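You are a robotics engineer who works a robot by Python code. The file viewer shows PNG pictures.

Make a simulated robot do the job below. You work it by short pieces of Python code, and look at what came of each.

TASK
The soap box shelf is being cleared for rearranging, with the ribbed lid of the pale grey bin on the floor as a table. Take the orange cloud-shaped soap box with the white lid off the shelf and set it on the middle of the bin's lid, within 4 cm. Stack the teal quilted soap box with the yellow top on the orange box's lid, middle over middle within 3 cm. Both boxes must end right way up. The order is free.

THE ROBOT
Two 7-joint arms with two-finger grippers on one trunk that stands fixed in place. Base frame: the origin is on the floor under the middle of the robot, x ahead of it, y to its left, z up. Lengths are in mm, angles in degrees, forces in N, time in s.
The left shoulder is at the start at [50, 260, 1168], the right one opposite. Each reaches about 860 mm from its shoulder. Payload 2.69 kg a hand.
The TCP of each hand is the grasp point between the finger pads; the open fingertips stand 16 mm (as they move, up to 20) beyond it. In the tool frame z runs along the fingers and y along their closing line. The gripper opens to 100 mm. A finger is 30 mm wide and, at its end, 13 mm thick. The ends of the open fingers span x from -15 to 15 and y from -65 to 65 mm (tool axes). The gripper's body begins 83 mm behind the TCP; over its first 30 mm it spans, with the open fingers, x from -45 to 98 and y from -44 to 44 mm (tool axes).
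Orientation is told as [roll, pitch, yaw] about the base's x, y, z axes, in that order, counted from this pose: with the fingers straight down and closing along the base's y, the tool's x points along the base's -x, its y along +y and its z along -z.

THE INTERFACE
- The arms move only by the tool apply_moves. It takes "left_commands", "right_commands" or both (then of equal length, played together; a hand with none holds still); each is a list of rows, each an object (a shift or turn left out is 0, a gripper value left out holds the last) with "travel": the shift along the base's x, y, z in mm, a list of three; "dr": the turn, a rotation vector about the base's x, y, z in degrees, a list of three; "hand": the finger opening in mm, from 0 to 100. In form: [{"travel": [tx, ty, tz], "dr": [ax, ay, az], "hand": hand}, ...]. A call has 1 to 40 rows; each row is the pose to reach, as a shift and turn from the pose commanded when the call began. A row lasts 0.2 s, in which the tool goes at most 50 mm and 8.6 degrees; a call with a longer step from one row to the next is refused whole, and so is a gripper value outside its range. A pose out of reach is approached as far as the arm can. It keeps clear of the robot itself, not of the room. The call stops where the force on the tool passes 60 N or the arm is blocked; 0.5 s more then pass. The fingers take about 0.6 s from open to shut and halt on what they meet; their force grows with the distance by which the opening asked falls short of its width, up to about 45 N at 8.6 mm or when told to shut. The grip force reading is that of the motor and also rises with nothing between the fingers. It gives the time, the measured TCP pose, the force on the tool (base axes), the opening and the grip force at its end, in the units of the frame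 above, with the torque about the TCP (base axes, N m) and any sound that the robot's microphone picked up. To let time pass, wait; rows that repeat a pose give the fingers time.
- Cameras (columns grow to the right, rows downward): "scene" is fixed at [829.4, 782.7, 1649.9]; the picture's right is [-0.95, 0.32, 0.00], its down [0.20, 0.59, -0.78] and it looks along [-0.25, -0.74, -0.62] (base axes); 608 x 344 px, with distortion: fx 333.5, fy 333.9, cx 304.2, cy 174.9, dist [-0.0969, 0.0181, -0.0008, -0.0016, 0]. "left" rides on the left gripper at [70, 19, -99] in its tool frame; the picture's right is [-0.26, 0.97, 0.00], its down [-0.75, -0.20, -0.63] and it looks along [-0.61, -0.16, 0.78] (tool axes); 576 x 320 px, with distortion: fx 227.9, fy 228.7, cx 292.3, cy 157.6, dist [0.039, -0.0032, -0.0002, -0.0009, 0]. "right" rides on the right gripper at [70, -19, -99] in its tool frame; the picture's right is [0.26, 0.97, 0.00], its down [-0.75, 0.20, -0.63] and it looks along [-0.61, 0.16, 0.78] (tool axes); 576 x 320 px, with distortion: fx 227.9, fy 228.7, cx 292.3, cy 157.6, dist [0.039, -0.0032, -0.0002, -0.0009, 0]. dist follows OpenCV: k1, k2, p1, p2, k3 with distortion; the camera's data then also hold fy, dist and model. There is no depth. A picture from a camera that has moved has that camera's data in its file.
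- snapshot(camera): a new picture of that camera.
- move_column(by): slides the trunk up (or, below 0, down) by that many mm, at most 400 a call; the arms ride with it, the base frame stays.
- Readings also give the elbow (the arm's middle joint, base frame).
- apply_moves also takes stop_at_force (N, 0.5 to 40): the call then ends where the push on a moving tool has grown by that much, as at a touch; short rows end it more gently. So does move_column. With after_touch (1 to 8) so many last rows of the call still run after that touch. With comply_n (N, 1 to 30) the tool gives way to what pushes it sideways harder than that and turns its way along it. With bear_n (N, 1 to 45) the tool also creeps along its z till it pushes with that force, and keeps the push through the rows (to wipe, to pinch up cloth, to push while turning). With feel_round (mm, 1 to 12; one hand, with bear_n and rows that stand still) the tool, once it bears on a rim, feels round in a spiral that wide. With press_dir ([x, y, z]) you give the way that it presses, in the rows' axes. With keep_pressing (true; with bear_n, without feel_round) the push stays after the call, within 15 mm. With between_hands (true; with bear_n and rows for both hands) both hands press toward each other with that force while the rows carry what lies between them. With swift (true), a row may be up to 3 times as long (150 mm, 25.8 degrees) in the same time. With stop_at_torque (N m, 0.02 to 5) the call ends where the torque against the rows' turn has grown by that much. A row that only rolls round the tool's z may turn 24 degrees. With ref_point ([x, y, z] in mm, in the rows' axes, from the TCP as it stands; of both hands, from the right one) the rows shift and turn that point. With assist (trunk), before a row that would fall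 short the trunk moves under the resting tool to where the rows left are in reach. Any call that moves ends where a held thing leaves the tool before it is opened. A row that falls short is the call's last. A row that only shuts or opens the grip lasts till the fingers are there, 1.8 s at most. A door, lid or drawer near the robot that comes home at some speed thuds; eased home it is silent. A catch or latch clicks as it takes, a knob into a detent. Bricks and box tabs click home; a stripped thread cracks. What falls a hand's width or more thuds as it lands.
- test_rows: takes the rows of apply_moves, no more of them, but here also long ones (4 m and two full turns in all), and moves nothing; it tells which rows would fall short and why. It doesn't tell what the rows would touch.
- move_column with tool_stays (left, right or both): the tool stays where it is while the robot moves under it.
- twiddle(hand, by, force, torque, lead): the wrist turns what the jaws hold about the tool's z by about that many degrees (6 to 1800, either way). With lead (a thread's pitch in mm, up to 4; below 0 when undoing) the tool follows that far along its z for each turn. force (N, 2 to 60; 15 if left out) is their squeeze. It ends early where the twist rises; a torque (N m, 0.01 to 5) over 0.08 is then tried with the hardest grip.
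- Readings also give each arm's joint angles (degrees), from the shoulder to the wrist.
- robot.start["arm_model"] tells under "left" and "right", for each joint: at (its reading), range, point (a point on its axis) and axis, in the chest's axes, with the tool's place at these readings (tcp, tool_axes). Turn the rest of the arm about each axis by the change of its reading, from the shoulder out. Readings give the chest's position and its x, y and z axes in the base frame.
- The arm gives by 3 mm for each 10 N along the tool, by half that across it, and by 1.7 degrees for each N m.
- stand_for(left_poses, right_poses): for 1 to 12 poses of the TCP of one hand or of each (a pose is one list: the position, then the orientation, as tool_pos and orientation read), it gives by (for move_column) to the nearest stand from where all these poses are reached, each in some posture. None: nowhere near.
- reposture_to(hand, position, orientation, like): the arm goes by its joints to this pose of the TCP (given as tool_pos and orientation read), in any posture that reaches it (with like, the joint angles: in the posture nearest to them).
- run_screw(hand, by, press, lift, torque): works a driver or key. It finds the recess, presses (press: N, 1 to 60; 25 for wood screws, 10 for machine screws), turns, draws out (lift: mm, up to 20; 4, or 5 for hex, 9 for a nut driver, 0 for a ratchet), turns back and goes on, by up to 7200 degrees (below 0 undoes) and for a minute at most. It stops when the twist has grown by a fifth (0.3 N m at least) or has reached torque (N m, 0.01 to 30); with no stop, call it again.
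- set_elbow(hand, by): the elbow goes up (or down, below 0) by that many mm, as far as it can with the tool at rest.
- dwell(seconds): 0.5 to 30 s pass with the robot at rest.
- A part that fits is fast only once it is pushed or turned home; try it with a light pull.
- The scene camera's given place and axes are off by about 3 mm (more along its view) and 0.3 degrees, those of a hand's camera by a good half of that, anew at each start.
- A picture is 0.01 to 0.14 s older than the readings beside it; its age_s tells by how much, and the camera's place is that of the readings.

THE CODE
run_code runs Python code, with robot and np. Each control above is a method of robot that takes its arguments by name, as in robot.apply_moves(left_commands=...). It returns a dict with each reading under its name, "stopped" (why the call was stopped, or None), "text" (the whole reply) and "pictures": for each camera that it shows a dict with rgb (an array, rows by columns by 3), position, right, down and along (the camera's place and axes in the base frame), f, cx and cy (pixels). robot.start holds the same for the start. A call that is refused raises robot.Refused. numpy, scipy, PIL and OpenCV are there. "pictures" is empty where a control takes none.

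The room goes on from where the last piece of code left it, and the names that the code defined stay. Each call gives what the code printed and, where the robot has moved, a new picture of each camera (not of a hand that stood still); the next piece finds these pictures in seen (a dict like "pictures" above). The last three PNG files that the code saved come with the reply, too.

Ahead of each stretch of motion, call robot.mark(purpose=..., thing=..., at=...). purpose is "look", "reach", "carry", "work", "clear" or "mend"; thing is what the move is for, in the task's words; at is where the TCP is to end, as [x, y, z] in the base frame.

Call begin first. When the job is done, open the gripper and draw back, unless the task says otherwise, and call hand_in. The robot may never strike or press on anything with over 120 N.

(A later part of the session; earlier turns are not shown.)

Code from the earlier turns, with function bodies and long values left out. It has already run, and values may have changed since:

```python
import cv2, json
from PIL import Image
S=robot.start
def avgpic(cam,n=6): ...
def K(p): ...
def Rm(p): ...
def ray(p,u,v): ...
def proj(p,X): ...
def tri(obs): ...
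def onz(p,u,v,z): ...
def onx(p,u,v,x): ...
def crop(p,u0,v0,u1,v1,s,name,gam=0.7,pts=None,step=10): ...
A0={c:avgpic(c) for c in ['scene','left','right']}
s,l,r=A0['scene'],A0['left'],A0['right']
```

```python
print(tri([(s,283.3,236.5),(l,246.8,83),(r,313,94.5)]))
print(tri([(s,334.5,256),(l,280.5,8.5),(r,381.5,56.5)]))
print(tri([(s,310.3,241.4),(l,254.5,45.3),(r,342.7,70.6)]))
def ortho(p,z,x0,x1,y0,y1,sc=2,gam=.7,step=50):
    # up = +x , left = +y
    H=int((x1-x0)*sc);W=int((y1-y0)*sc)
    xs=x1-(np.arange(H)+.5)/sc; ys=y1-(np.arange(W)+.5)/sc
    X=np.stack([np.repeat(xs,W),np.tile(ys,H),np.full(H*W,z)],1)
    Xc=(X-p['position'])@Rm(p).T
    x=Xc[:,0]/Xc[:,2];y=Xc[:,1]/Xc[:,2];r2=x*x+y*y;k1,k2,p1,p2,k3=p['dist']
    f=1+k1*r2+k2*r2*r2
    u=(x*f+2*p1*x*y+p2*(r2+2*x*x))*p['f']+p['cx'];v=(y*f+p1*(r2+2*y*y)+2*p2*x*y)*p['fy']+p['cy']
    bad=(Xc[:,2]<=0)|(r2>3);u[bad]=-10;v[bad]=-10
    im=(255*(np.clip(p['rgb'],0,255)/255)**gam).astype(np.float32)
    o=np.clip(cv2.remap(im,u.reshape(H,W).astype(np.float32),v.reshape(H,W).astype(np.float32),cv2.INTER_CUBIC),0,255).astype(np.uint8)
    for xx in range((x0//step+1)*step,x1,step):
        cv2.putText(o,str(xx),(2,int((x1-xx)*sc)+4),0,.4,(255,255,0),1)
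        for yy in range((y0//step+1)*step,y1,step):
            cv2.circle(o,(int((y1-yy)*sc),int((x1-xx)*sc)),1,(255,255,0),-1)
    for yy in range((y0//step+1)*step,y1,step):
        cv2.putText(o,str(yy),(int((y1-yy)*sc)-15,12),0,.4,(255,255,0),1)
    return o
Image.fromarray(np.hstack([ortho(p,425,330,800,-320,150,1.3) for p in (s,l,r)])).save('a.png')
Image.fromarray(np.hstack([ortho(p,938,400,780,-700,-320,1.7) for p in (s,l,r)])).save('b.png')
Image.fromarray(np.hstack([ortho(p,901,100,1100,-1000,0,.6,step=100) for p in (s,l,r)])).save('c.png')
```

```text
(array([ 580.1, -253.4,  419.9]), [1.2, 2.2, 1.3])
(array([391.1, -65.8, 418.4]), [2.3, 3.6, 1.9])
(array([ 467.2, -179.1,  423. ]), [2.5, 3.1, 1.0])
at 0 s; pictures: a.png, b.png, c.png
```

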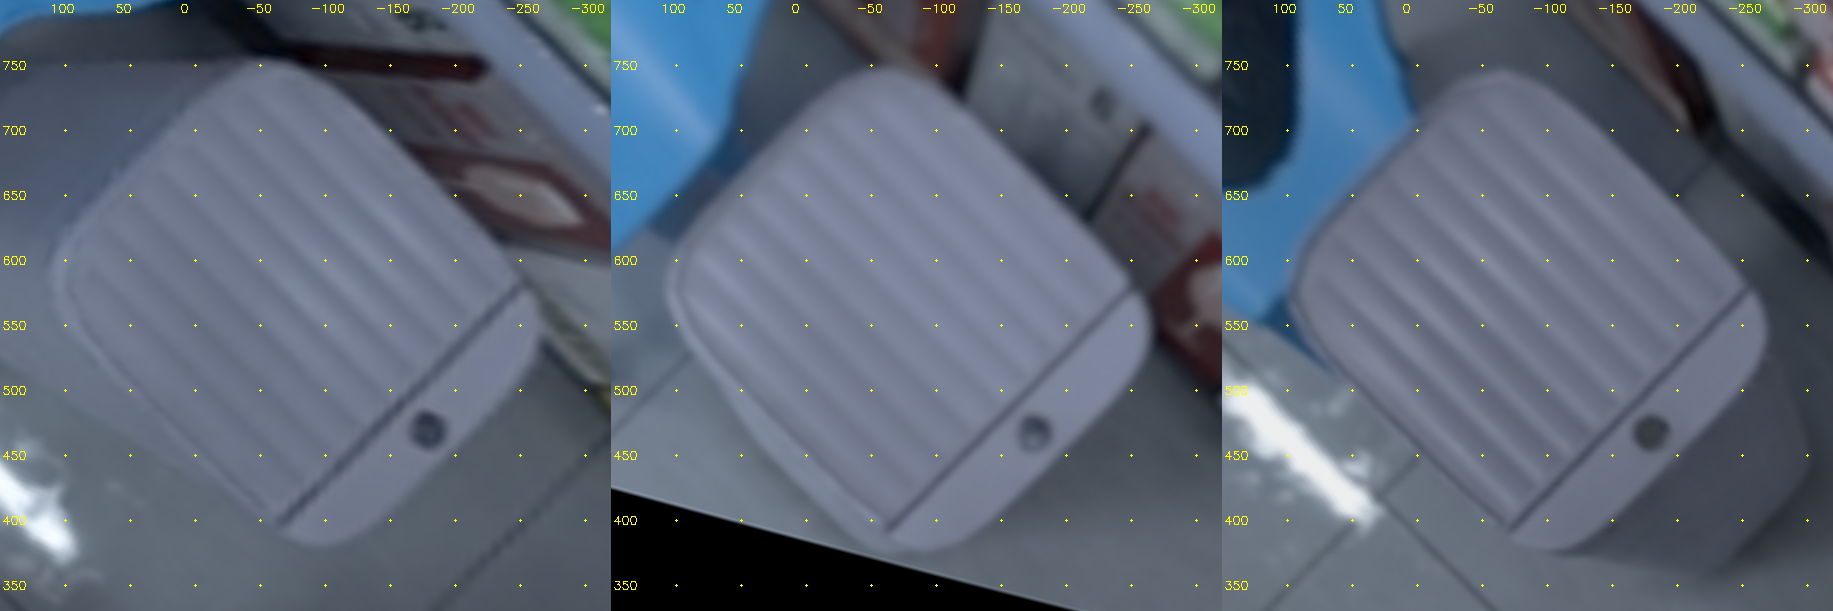

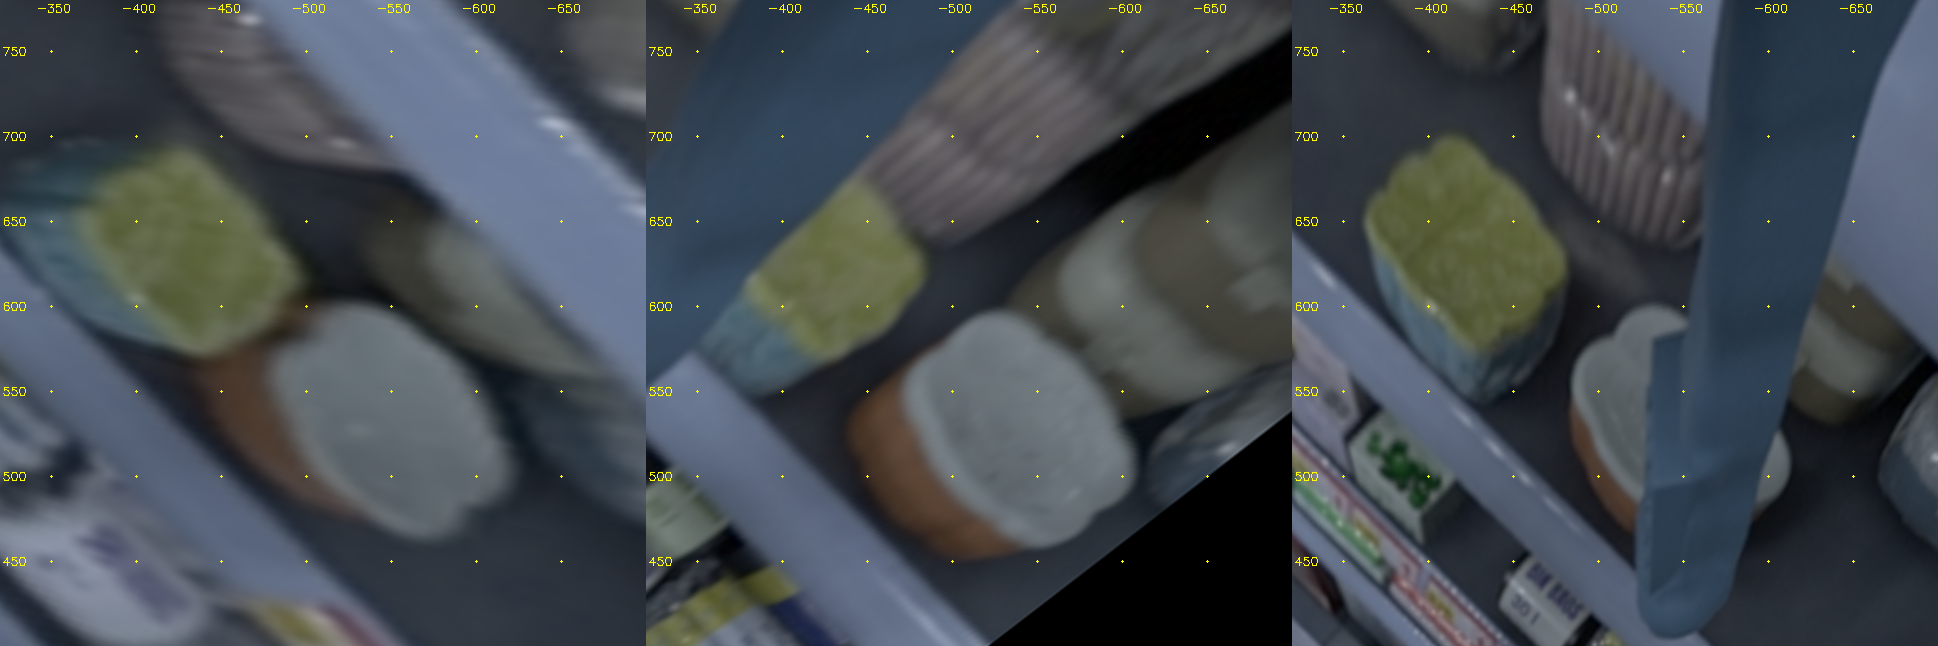

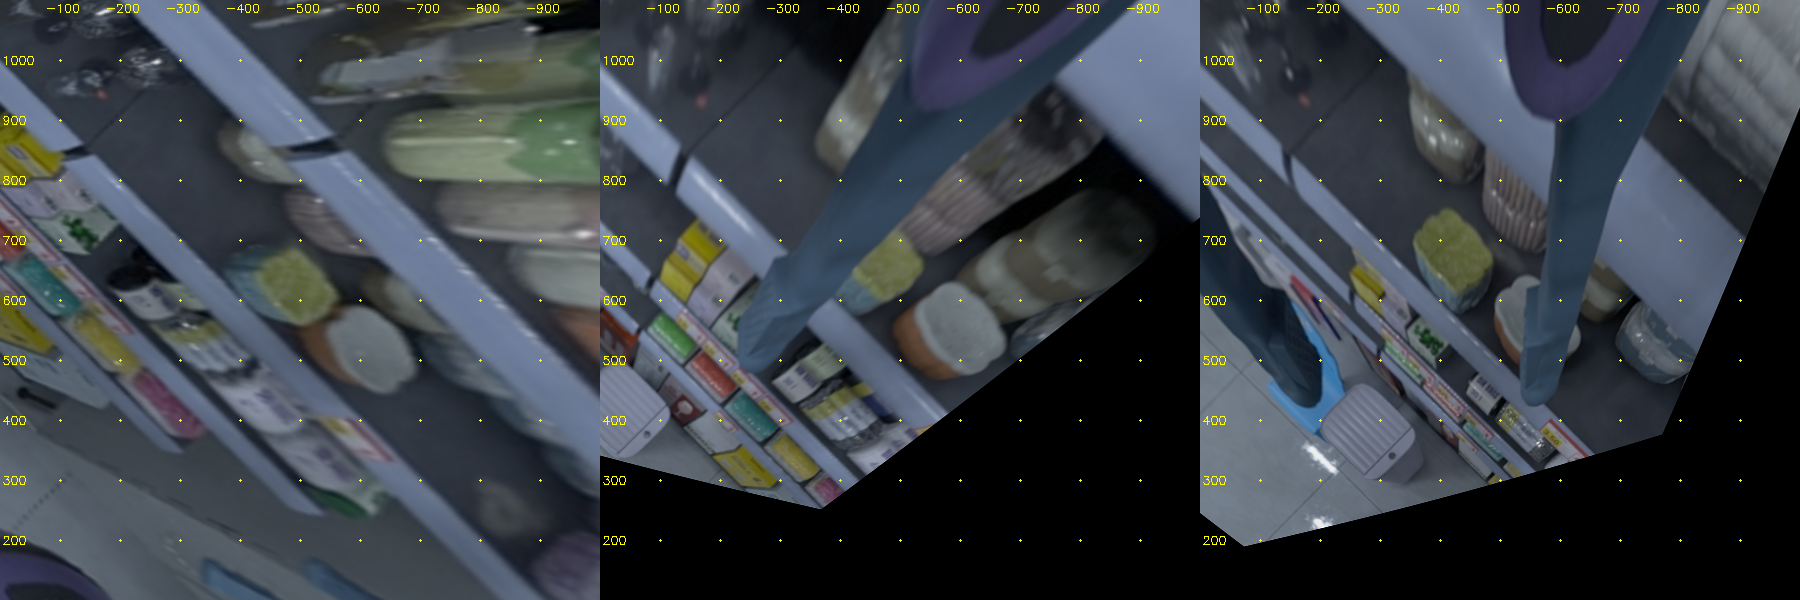

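```python
crop(l,0,100,300,320,5,'a.png',step=20)
crop(r,0,0,400,320,4,'b.png',step=20)
crop(s,160,0,400,200,6,'c.png',step=20)
```

```text
at 0 s; pictures: a.png, b.png, c.png
```

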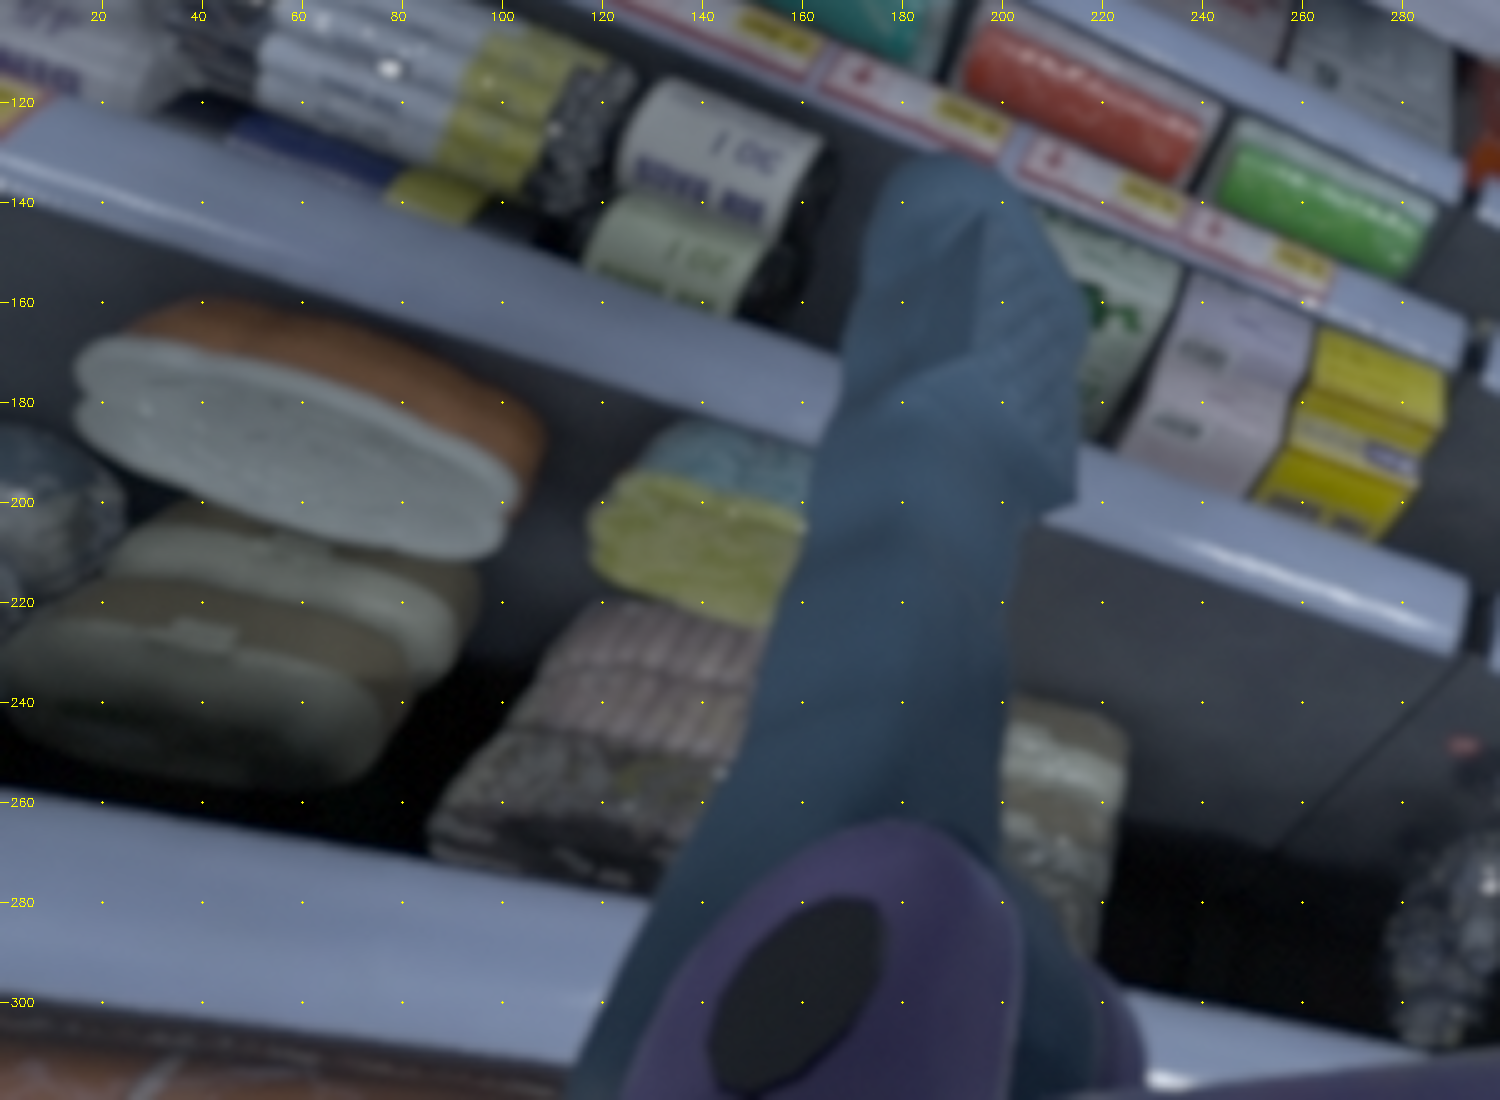

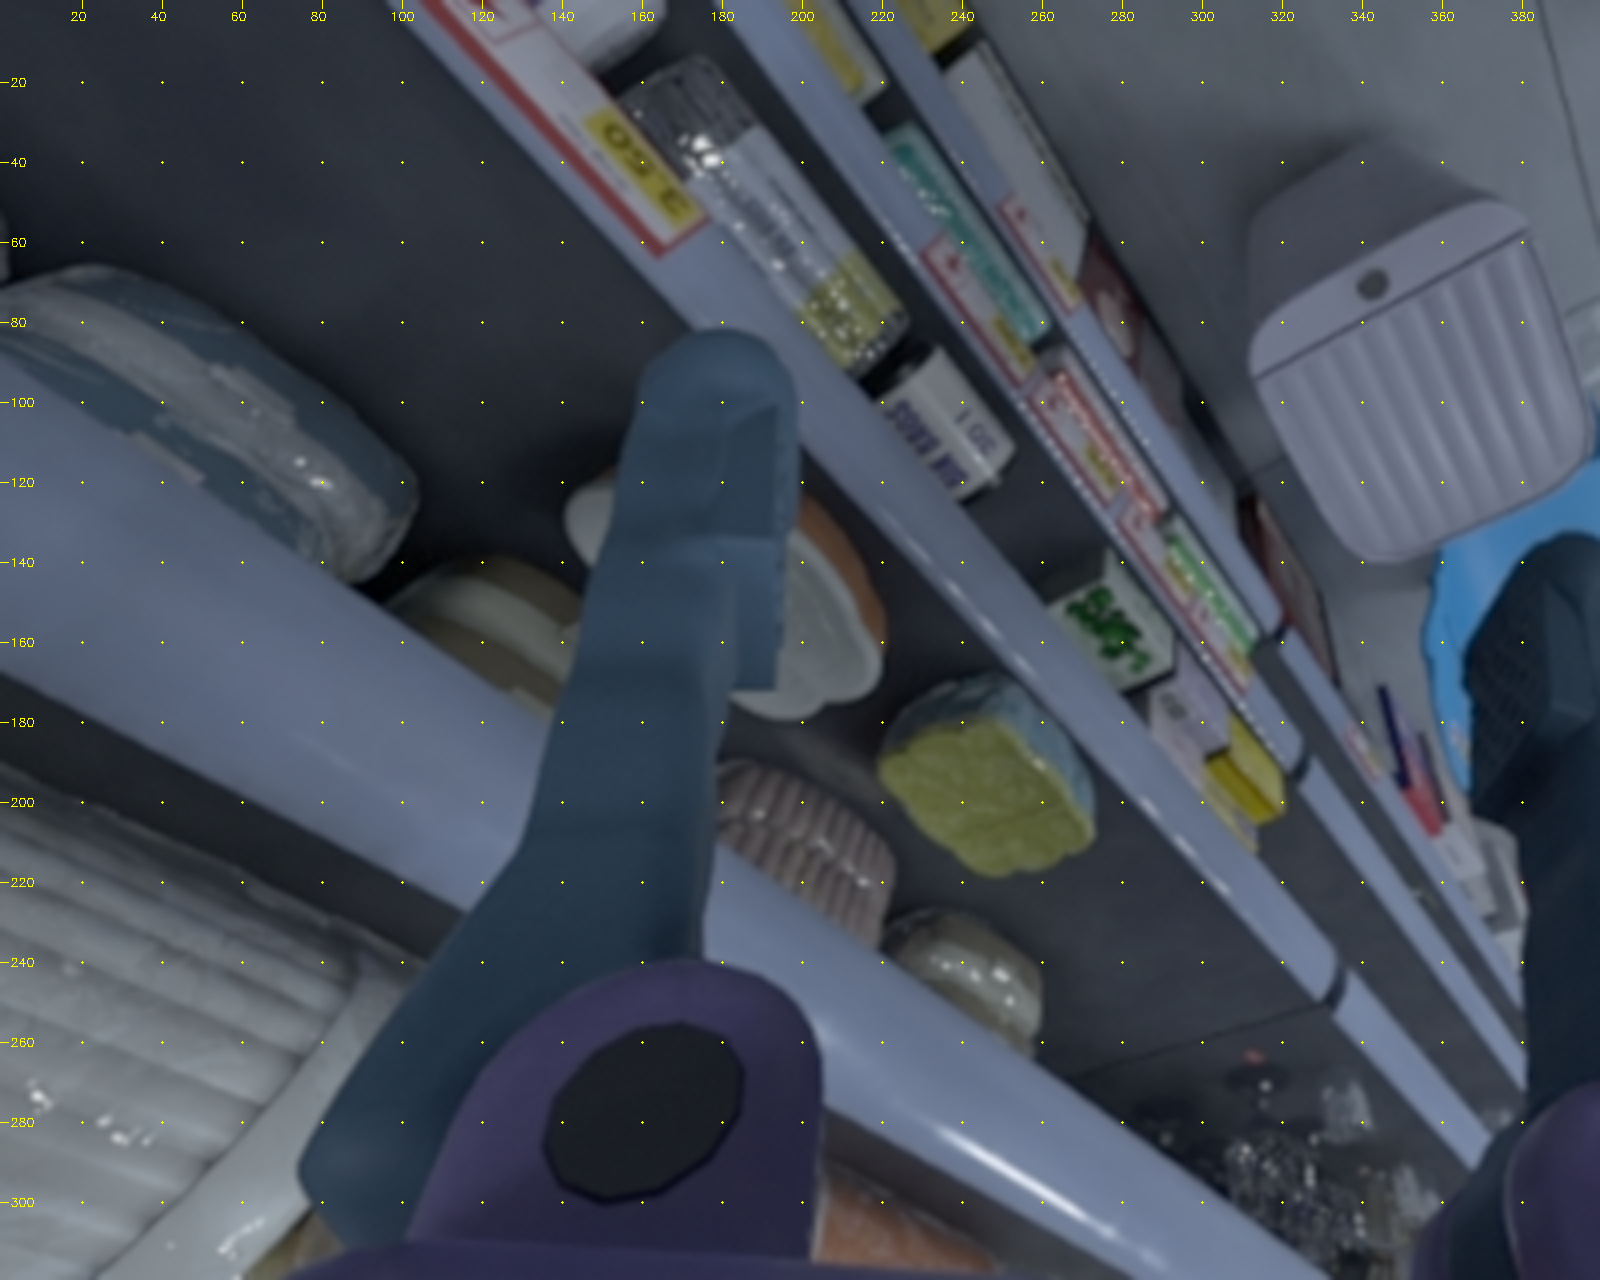

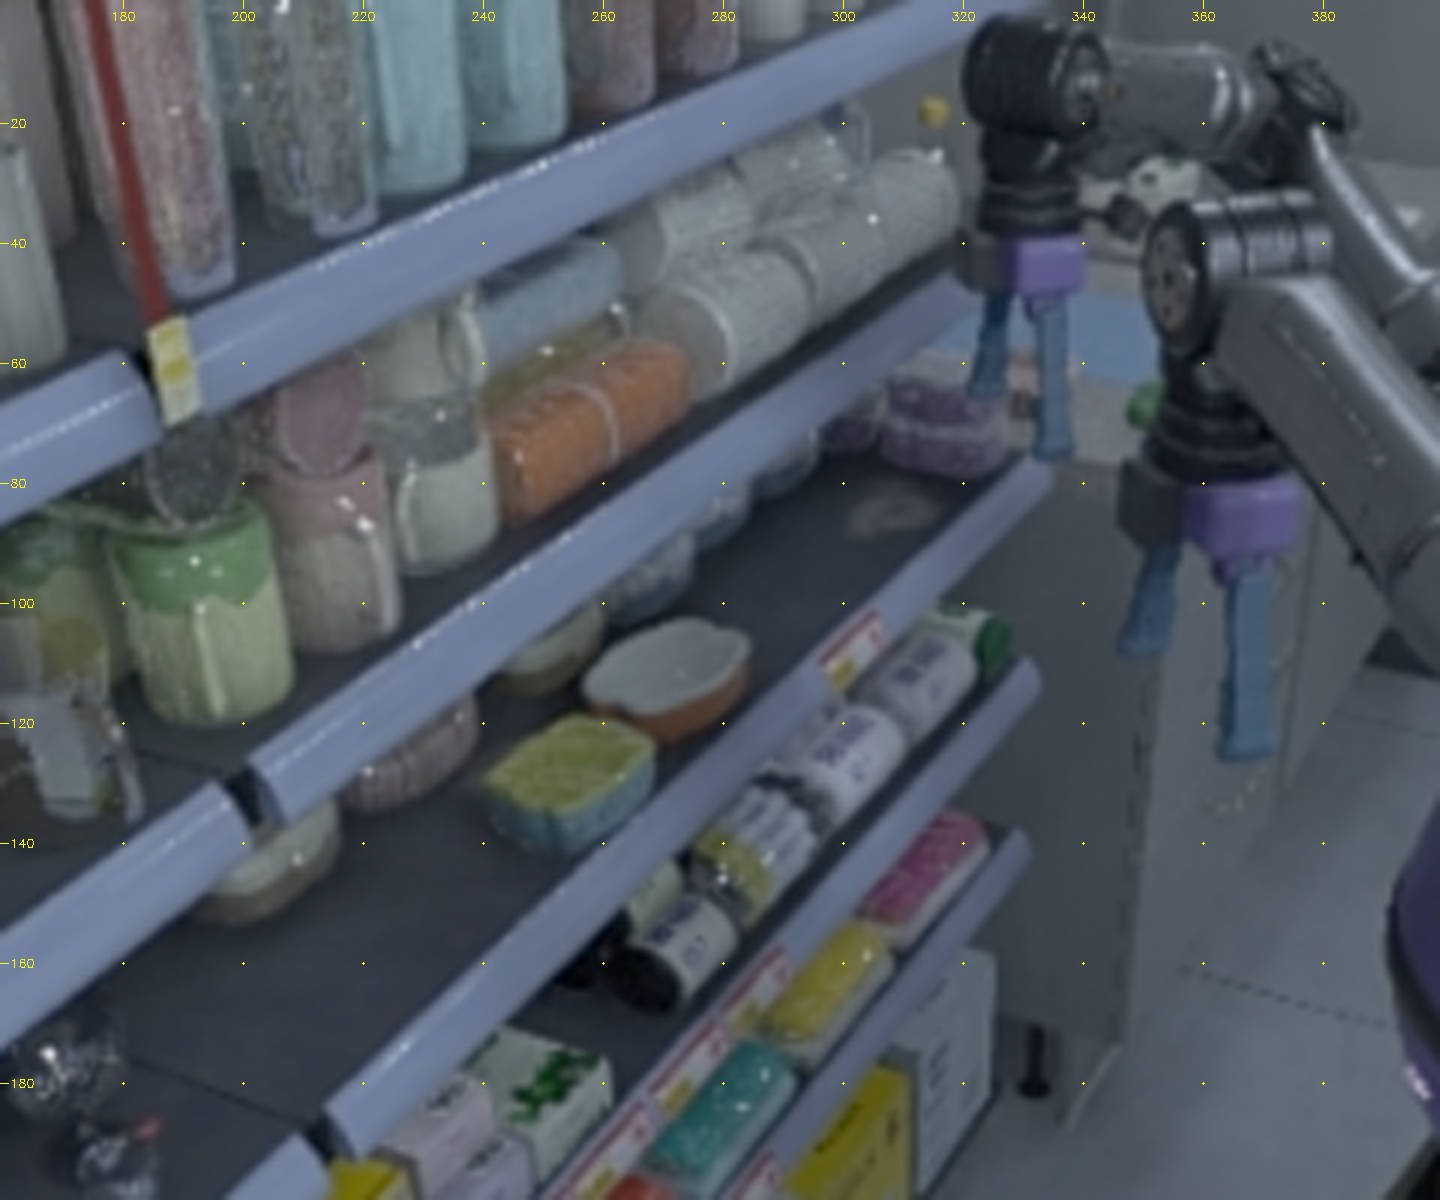

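```python
from scipy.optimize import least_squares
from scipy.spatial.transform import Rotation as Ro
def fitline(obs,th0=45,fix=False):
    def res(q):
        th=np.radians(th0 if fix else q[0]);a=np.array([np.cos(th),np.sin(th),0]);n=np.array([np.sin(th),-np.cos(th),0])
        P=n*q[1]+np.array([0,0,q[2]]);out=[]
        for p,u,v in obs:
            o,d=ray(p,u,v);c=np.cross(a,d);out.append((P-o)@c/np.linalg.norm(c))
        return out
    z=least_squares(res,[th0,700,1000]);return z.x.round(2),np.round(z.fun,1)
print('rail top',fitline([(l,0,139),(l,60,156.5),(l,120,175),(l,160,188.5),(l,220,207.5),(l,290.5,230.7),(r,96,0),(r,140,46.5),(r,200,111),(r,280,197),(r,329.5,250),(s,213.5,183.8),(s,280,122.5),(s,331,75.5)]))
print('rail bot',fitline([(l,20,120.5),(l,100,147),(l,167,171.5),(l,293.5,215.5),(r,200,80),(r,260,149.5),(r,333.7,238),(s,219,192.5),(s,335,80)]))
print('up rail bot',fitline([(l,0,257),(l,60,266.5),(l,128,280),(l,280,310),(r,0,88),(r,80,140.5),(r,138,180),(r,220,239),(r,320,313),(s,206.5,137),(s,260,98),(s,300,68.5)]))
print('up rail top',fitline([(l,0,298),(l,60,305.5),(l,115,312.5),(r,0,167),(r,60,198.5),(r,116,228),(r,206,276),(r,280,316.5),(s,201,126),(s,260,85),(s,317,45.5)]))
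print('up2 rail bot',[onz(s,194,69.5,z) for z in (1300,1320,1340)])
```

```text
rail top (array([ 45.28, 711.75, 893.68]), array([ 0.4, -1.4, -1.7,  0.1, -0.1,  0.4, -0.3, -0.5,  0.1, -0.2, -2. ,
        3.2,  1. ,  0.9]))
rail bot (array([ 45.32, 693.31, 856.03]), array([-2.2, -3.4, -0.1, -0.3, -1.1, -2.7, -0.9,  6.6,  3.9]))
up rail bot (array([  44.51,  697.98, 1089.43]), array([-0.3, -1.3,  0.5,  0.9,  1.4,  0.1, -0.5, -0.1,  0.3,  0.2, -1.3,
        0.1]))
up rail top (array([  45.24,  709.86, 1131.83]), array([-0.6, -0.4, -0.3,  0.6,  1. ,  1.2,  0.8, -0.6,  0.4, -1.4, -0.8]))
up2 rail bot [array([ 829.3, -187.8, 1300. ]), array([ 829.3, -132.3, 1320. ]), array([ 829.3,  -76.8, 1340. ])]
at 0 s; pictures: none, as the robot has not moved
```

```python
TH=np.radians(45.0)
av=np.array([np.cos(TH),np.sin(TH),0]);nv=np.array([np.sin(TH),-np.cos(TH),0]);zv=np.array([0,0,1.])
def W(a,n,z): return a*av+n*nv+z*zv
def SF(X): X=np.array(X,float); return np.stack([X@av,X@nv,X@zv],-1).round(1)
def orthoS(p,z,a0,a1,n0,n1,sc=2,gam=.7,step=20):
    H=int((n1-n0)*sc);Wd=int((a1-a0)*sc)
    ns=n1-(np.arange(H)+.5)/sc; as_=a1-(np.arange(Wd)+.5)/sc
    X=np.repeat(ns,Wd)[:,None]*nv+np.tile(as_,H)[:,None]*av+z*zv
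    Xc=(X-p['position'])@Rm(p).T
    x=Xc[:,0]/Xc[:,2];y=Xc[:,1]/Xc[:,2];r2=x*x+y*y;k1,k2,p1,p2,k3=p['dist']
    f=1+k1*r2+k2*r2*r2
    u=(x*f+2*p1*x*y+p2*(r2+2*x*x))*p['f']+p['cx'];v=(y*f+p1*(r2+2*y*y)+2*p2*x*y)*p['fy']+p['cy']
    bad=(Xc[:,2]<=0)|(r2>3);u[bad]=-10;v[bad]=-10
    im=(255*(np.clip(p['rgb'],0,255)/255)**gam).astype(np.float32)
    o=np.clip(cv2.remap(im,u.reshape(H,Wd).astype(np.float32),v.reshape(H,Wd).astype(np.float32),cv2.INTER_CUBIC),0,255).astype(np.uint8)
    for xx in range((n0//step+1)*step,n1,step):
        cv2.putText(o,str(xx),(2,int((n1-xx)*sc)+4),0,.4,(255,255,0),1)
        for yy in range((a0//step+1)*step,a1,step):
            cv2.circle(o,(int((a1-yy)*sc),int((n1-xx)*sc)),1,(255,255,0),-1)
    for yy in range((a0//step+1)*step,a1,step):
        cv2.putText(o,str(yy),(int((a1-yy)*sc)-12,12),0,.4,(255,255,0),1)
    return o
Image.fromarray(np.vstack([orthoS(p,940,-130,250,680,850,3) for p in (s,l,r)])).save('a.png')
Image.fromarray(np.vstack([orthoS(p,897,-350,450,660,980,1.6,step=50) for p in (s,l,r)])).save('b.png')
print(SF([313,-406,1161]),SF([50,-260,1168]),SF([50,260,1168]),SF([575,-70,422]))
```

```text
[ -65.8  508.4 1161. ] [-148.5  219.2 1168. ] [ 219.2 -148.5 1168. ] [357.1 456.1 422. ]
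at 0 s; pictures: a.png, b.png
```

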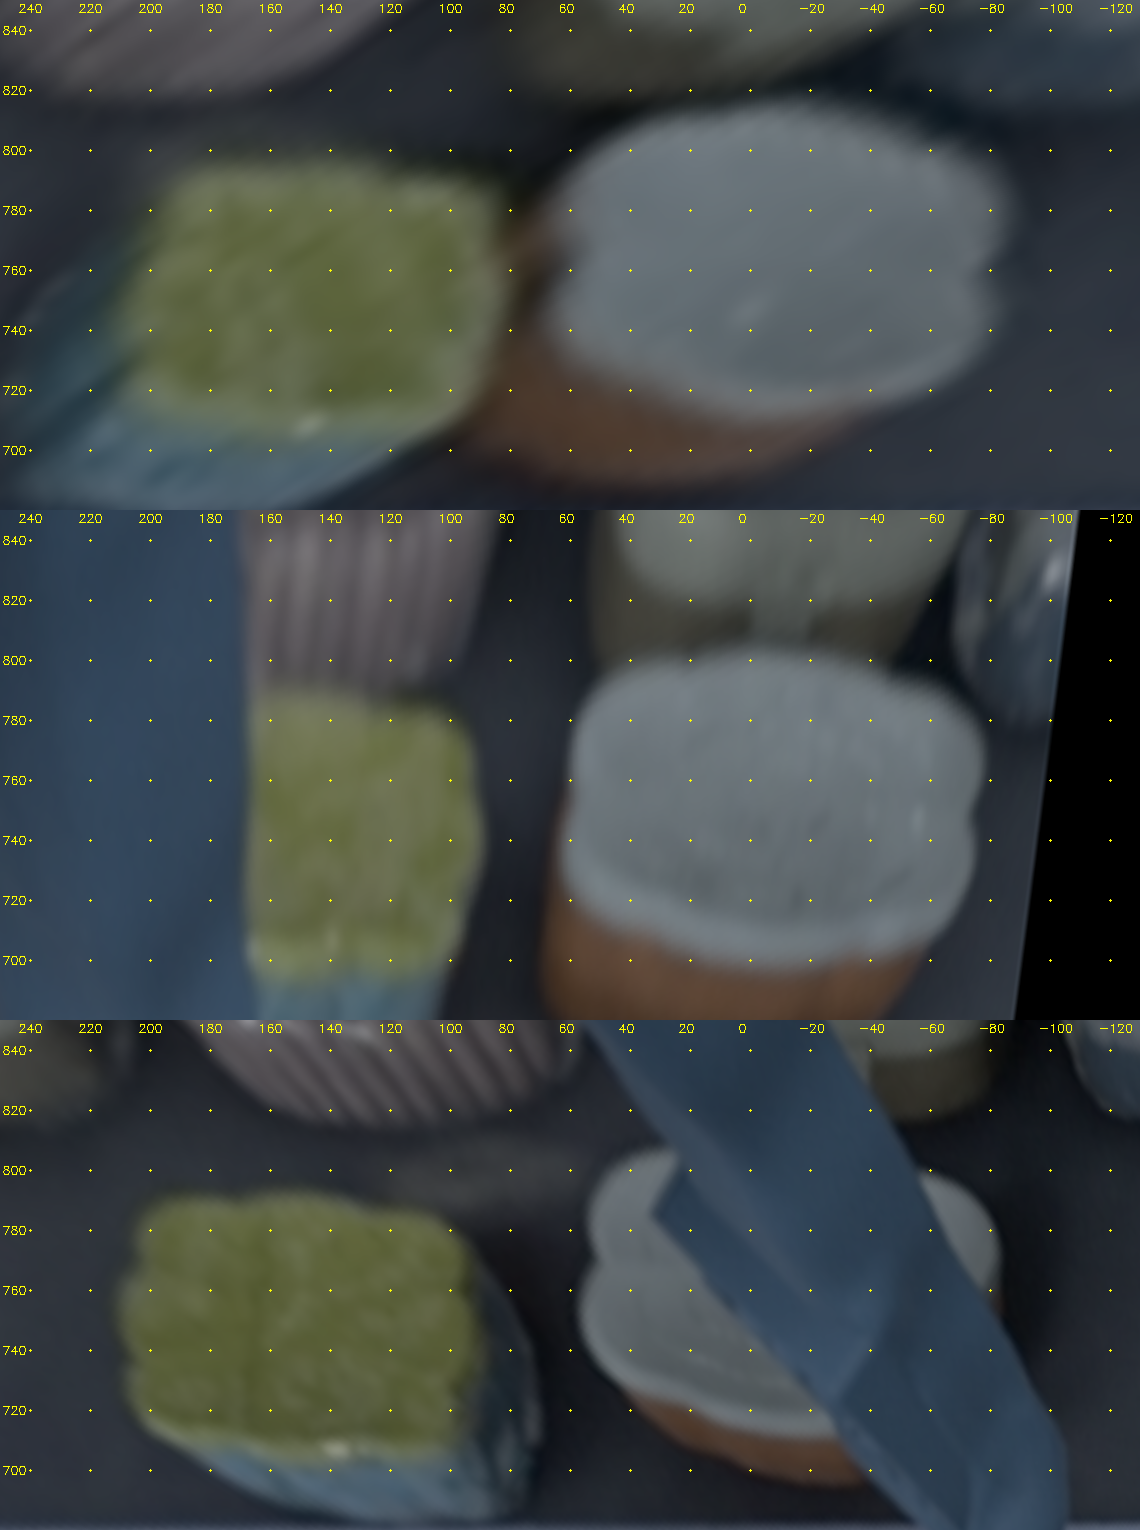

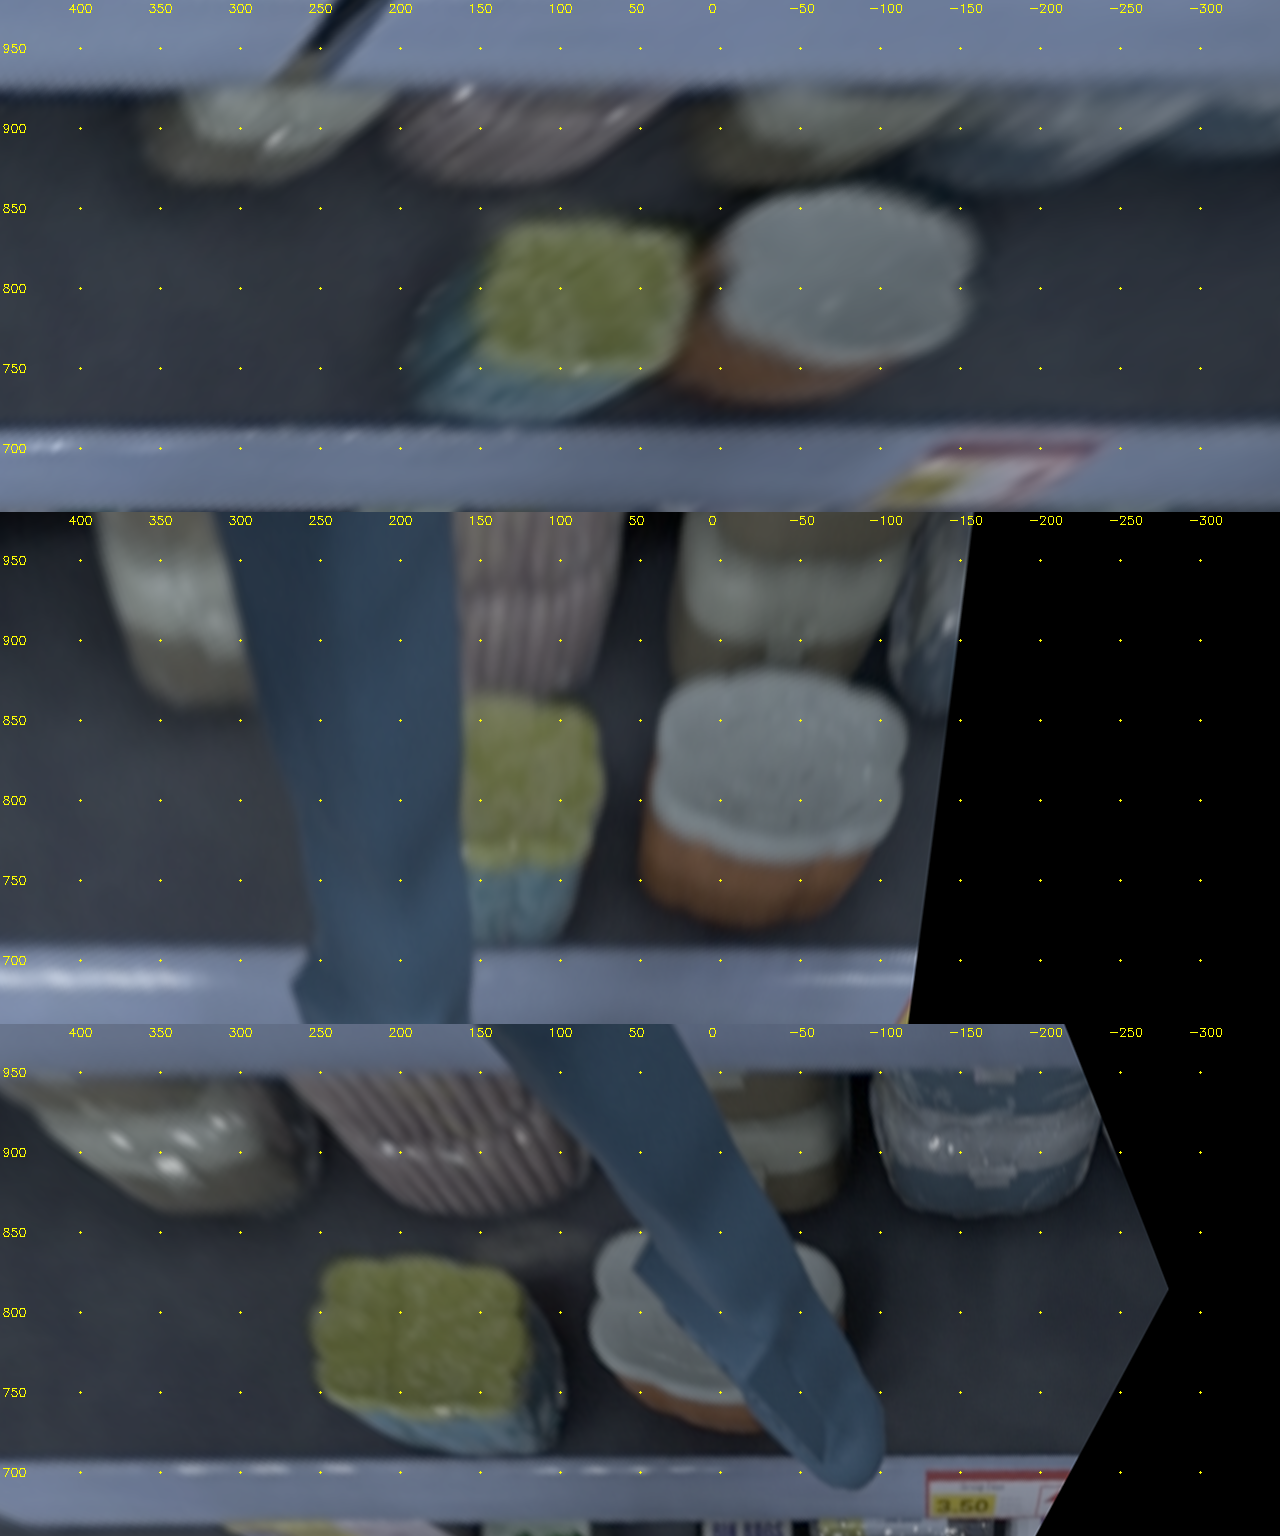

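```python
R0=np.diag([-1.,1,-1])
def Rof(o): return Ro.from_euler('xyz',o,degrees=True).as_matrix()@R0
def eul(R): return Ro.from_matrix(R@R0.T).as_euler('xyz',degrees=True)
def toolpts(pos,ori,pts): return np.array(pos)+np.array(pts,float)@Rof(ori).T
pts=[[0,0,0]]+[[x,y,z] for x in(-15,15) for y in(-50,50) for z in (0,-20,-40)]+[[0,y,16] for y in (-65,-52,52,65)]
crop(r,80,60,480,320,4,'a.png',pts=proj(r,toolpts(S['right_tool_pos'],S['right_orientation'],pts)),step=20,gam=.55)
pts2=pts+[[x,y,-83] for x in(-45,98) for y in(-44,44)]+[[0,0,-205]]
crop(s,310,0,400,135,10,'b.png',pts=np.vstack([proj(s,toolpts(S[h+'_tool_pos'],S[h+'_orientation'],pts2)) for h in('left','right')]),gam=.6)
crop(l,100,60,520,320,4,'c.png',pts=proj(l,toolpts(S['left_tool_pos'],S['left_orientation'],pts)),step=20,gam=.55)
```

```text
at 0 s; pictures: a.png, b.png, c.png
```

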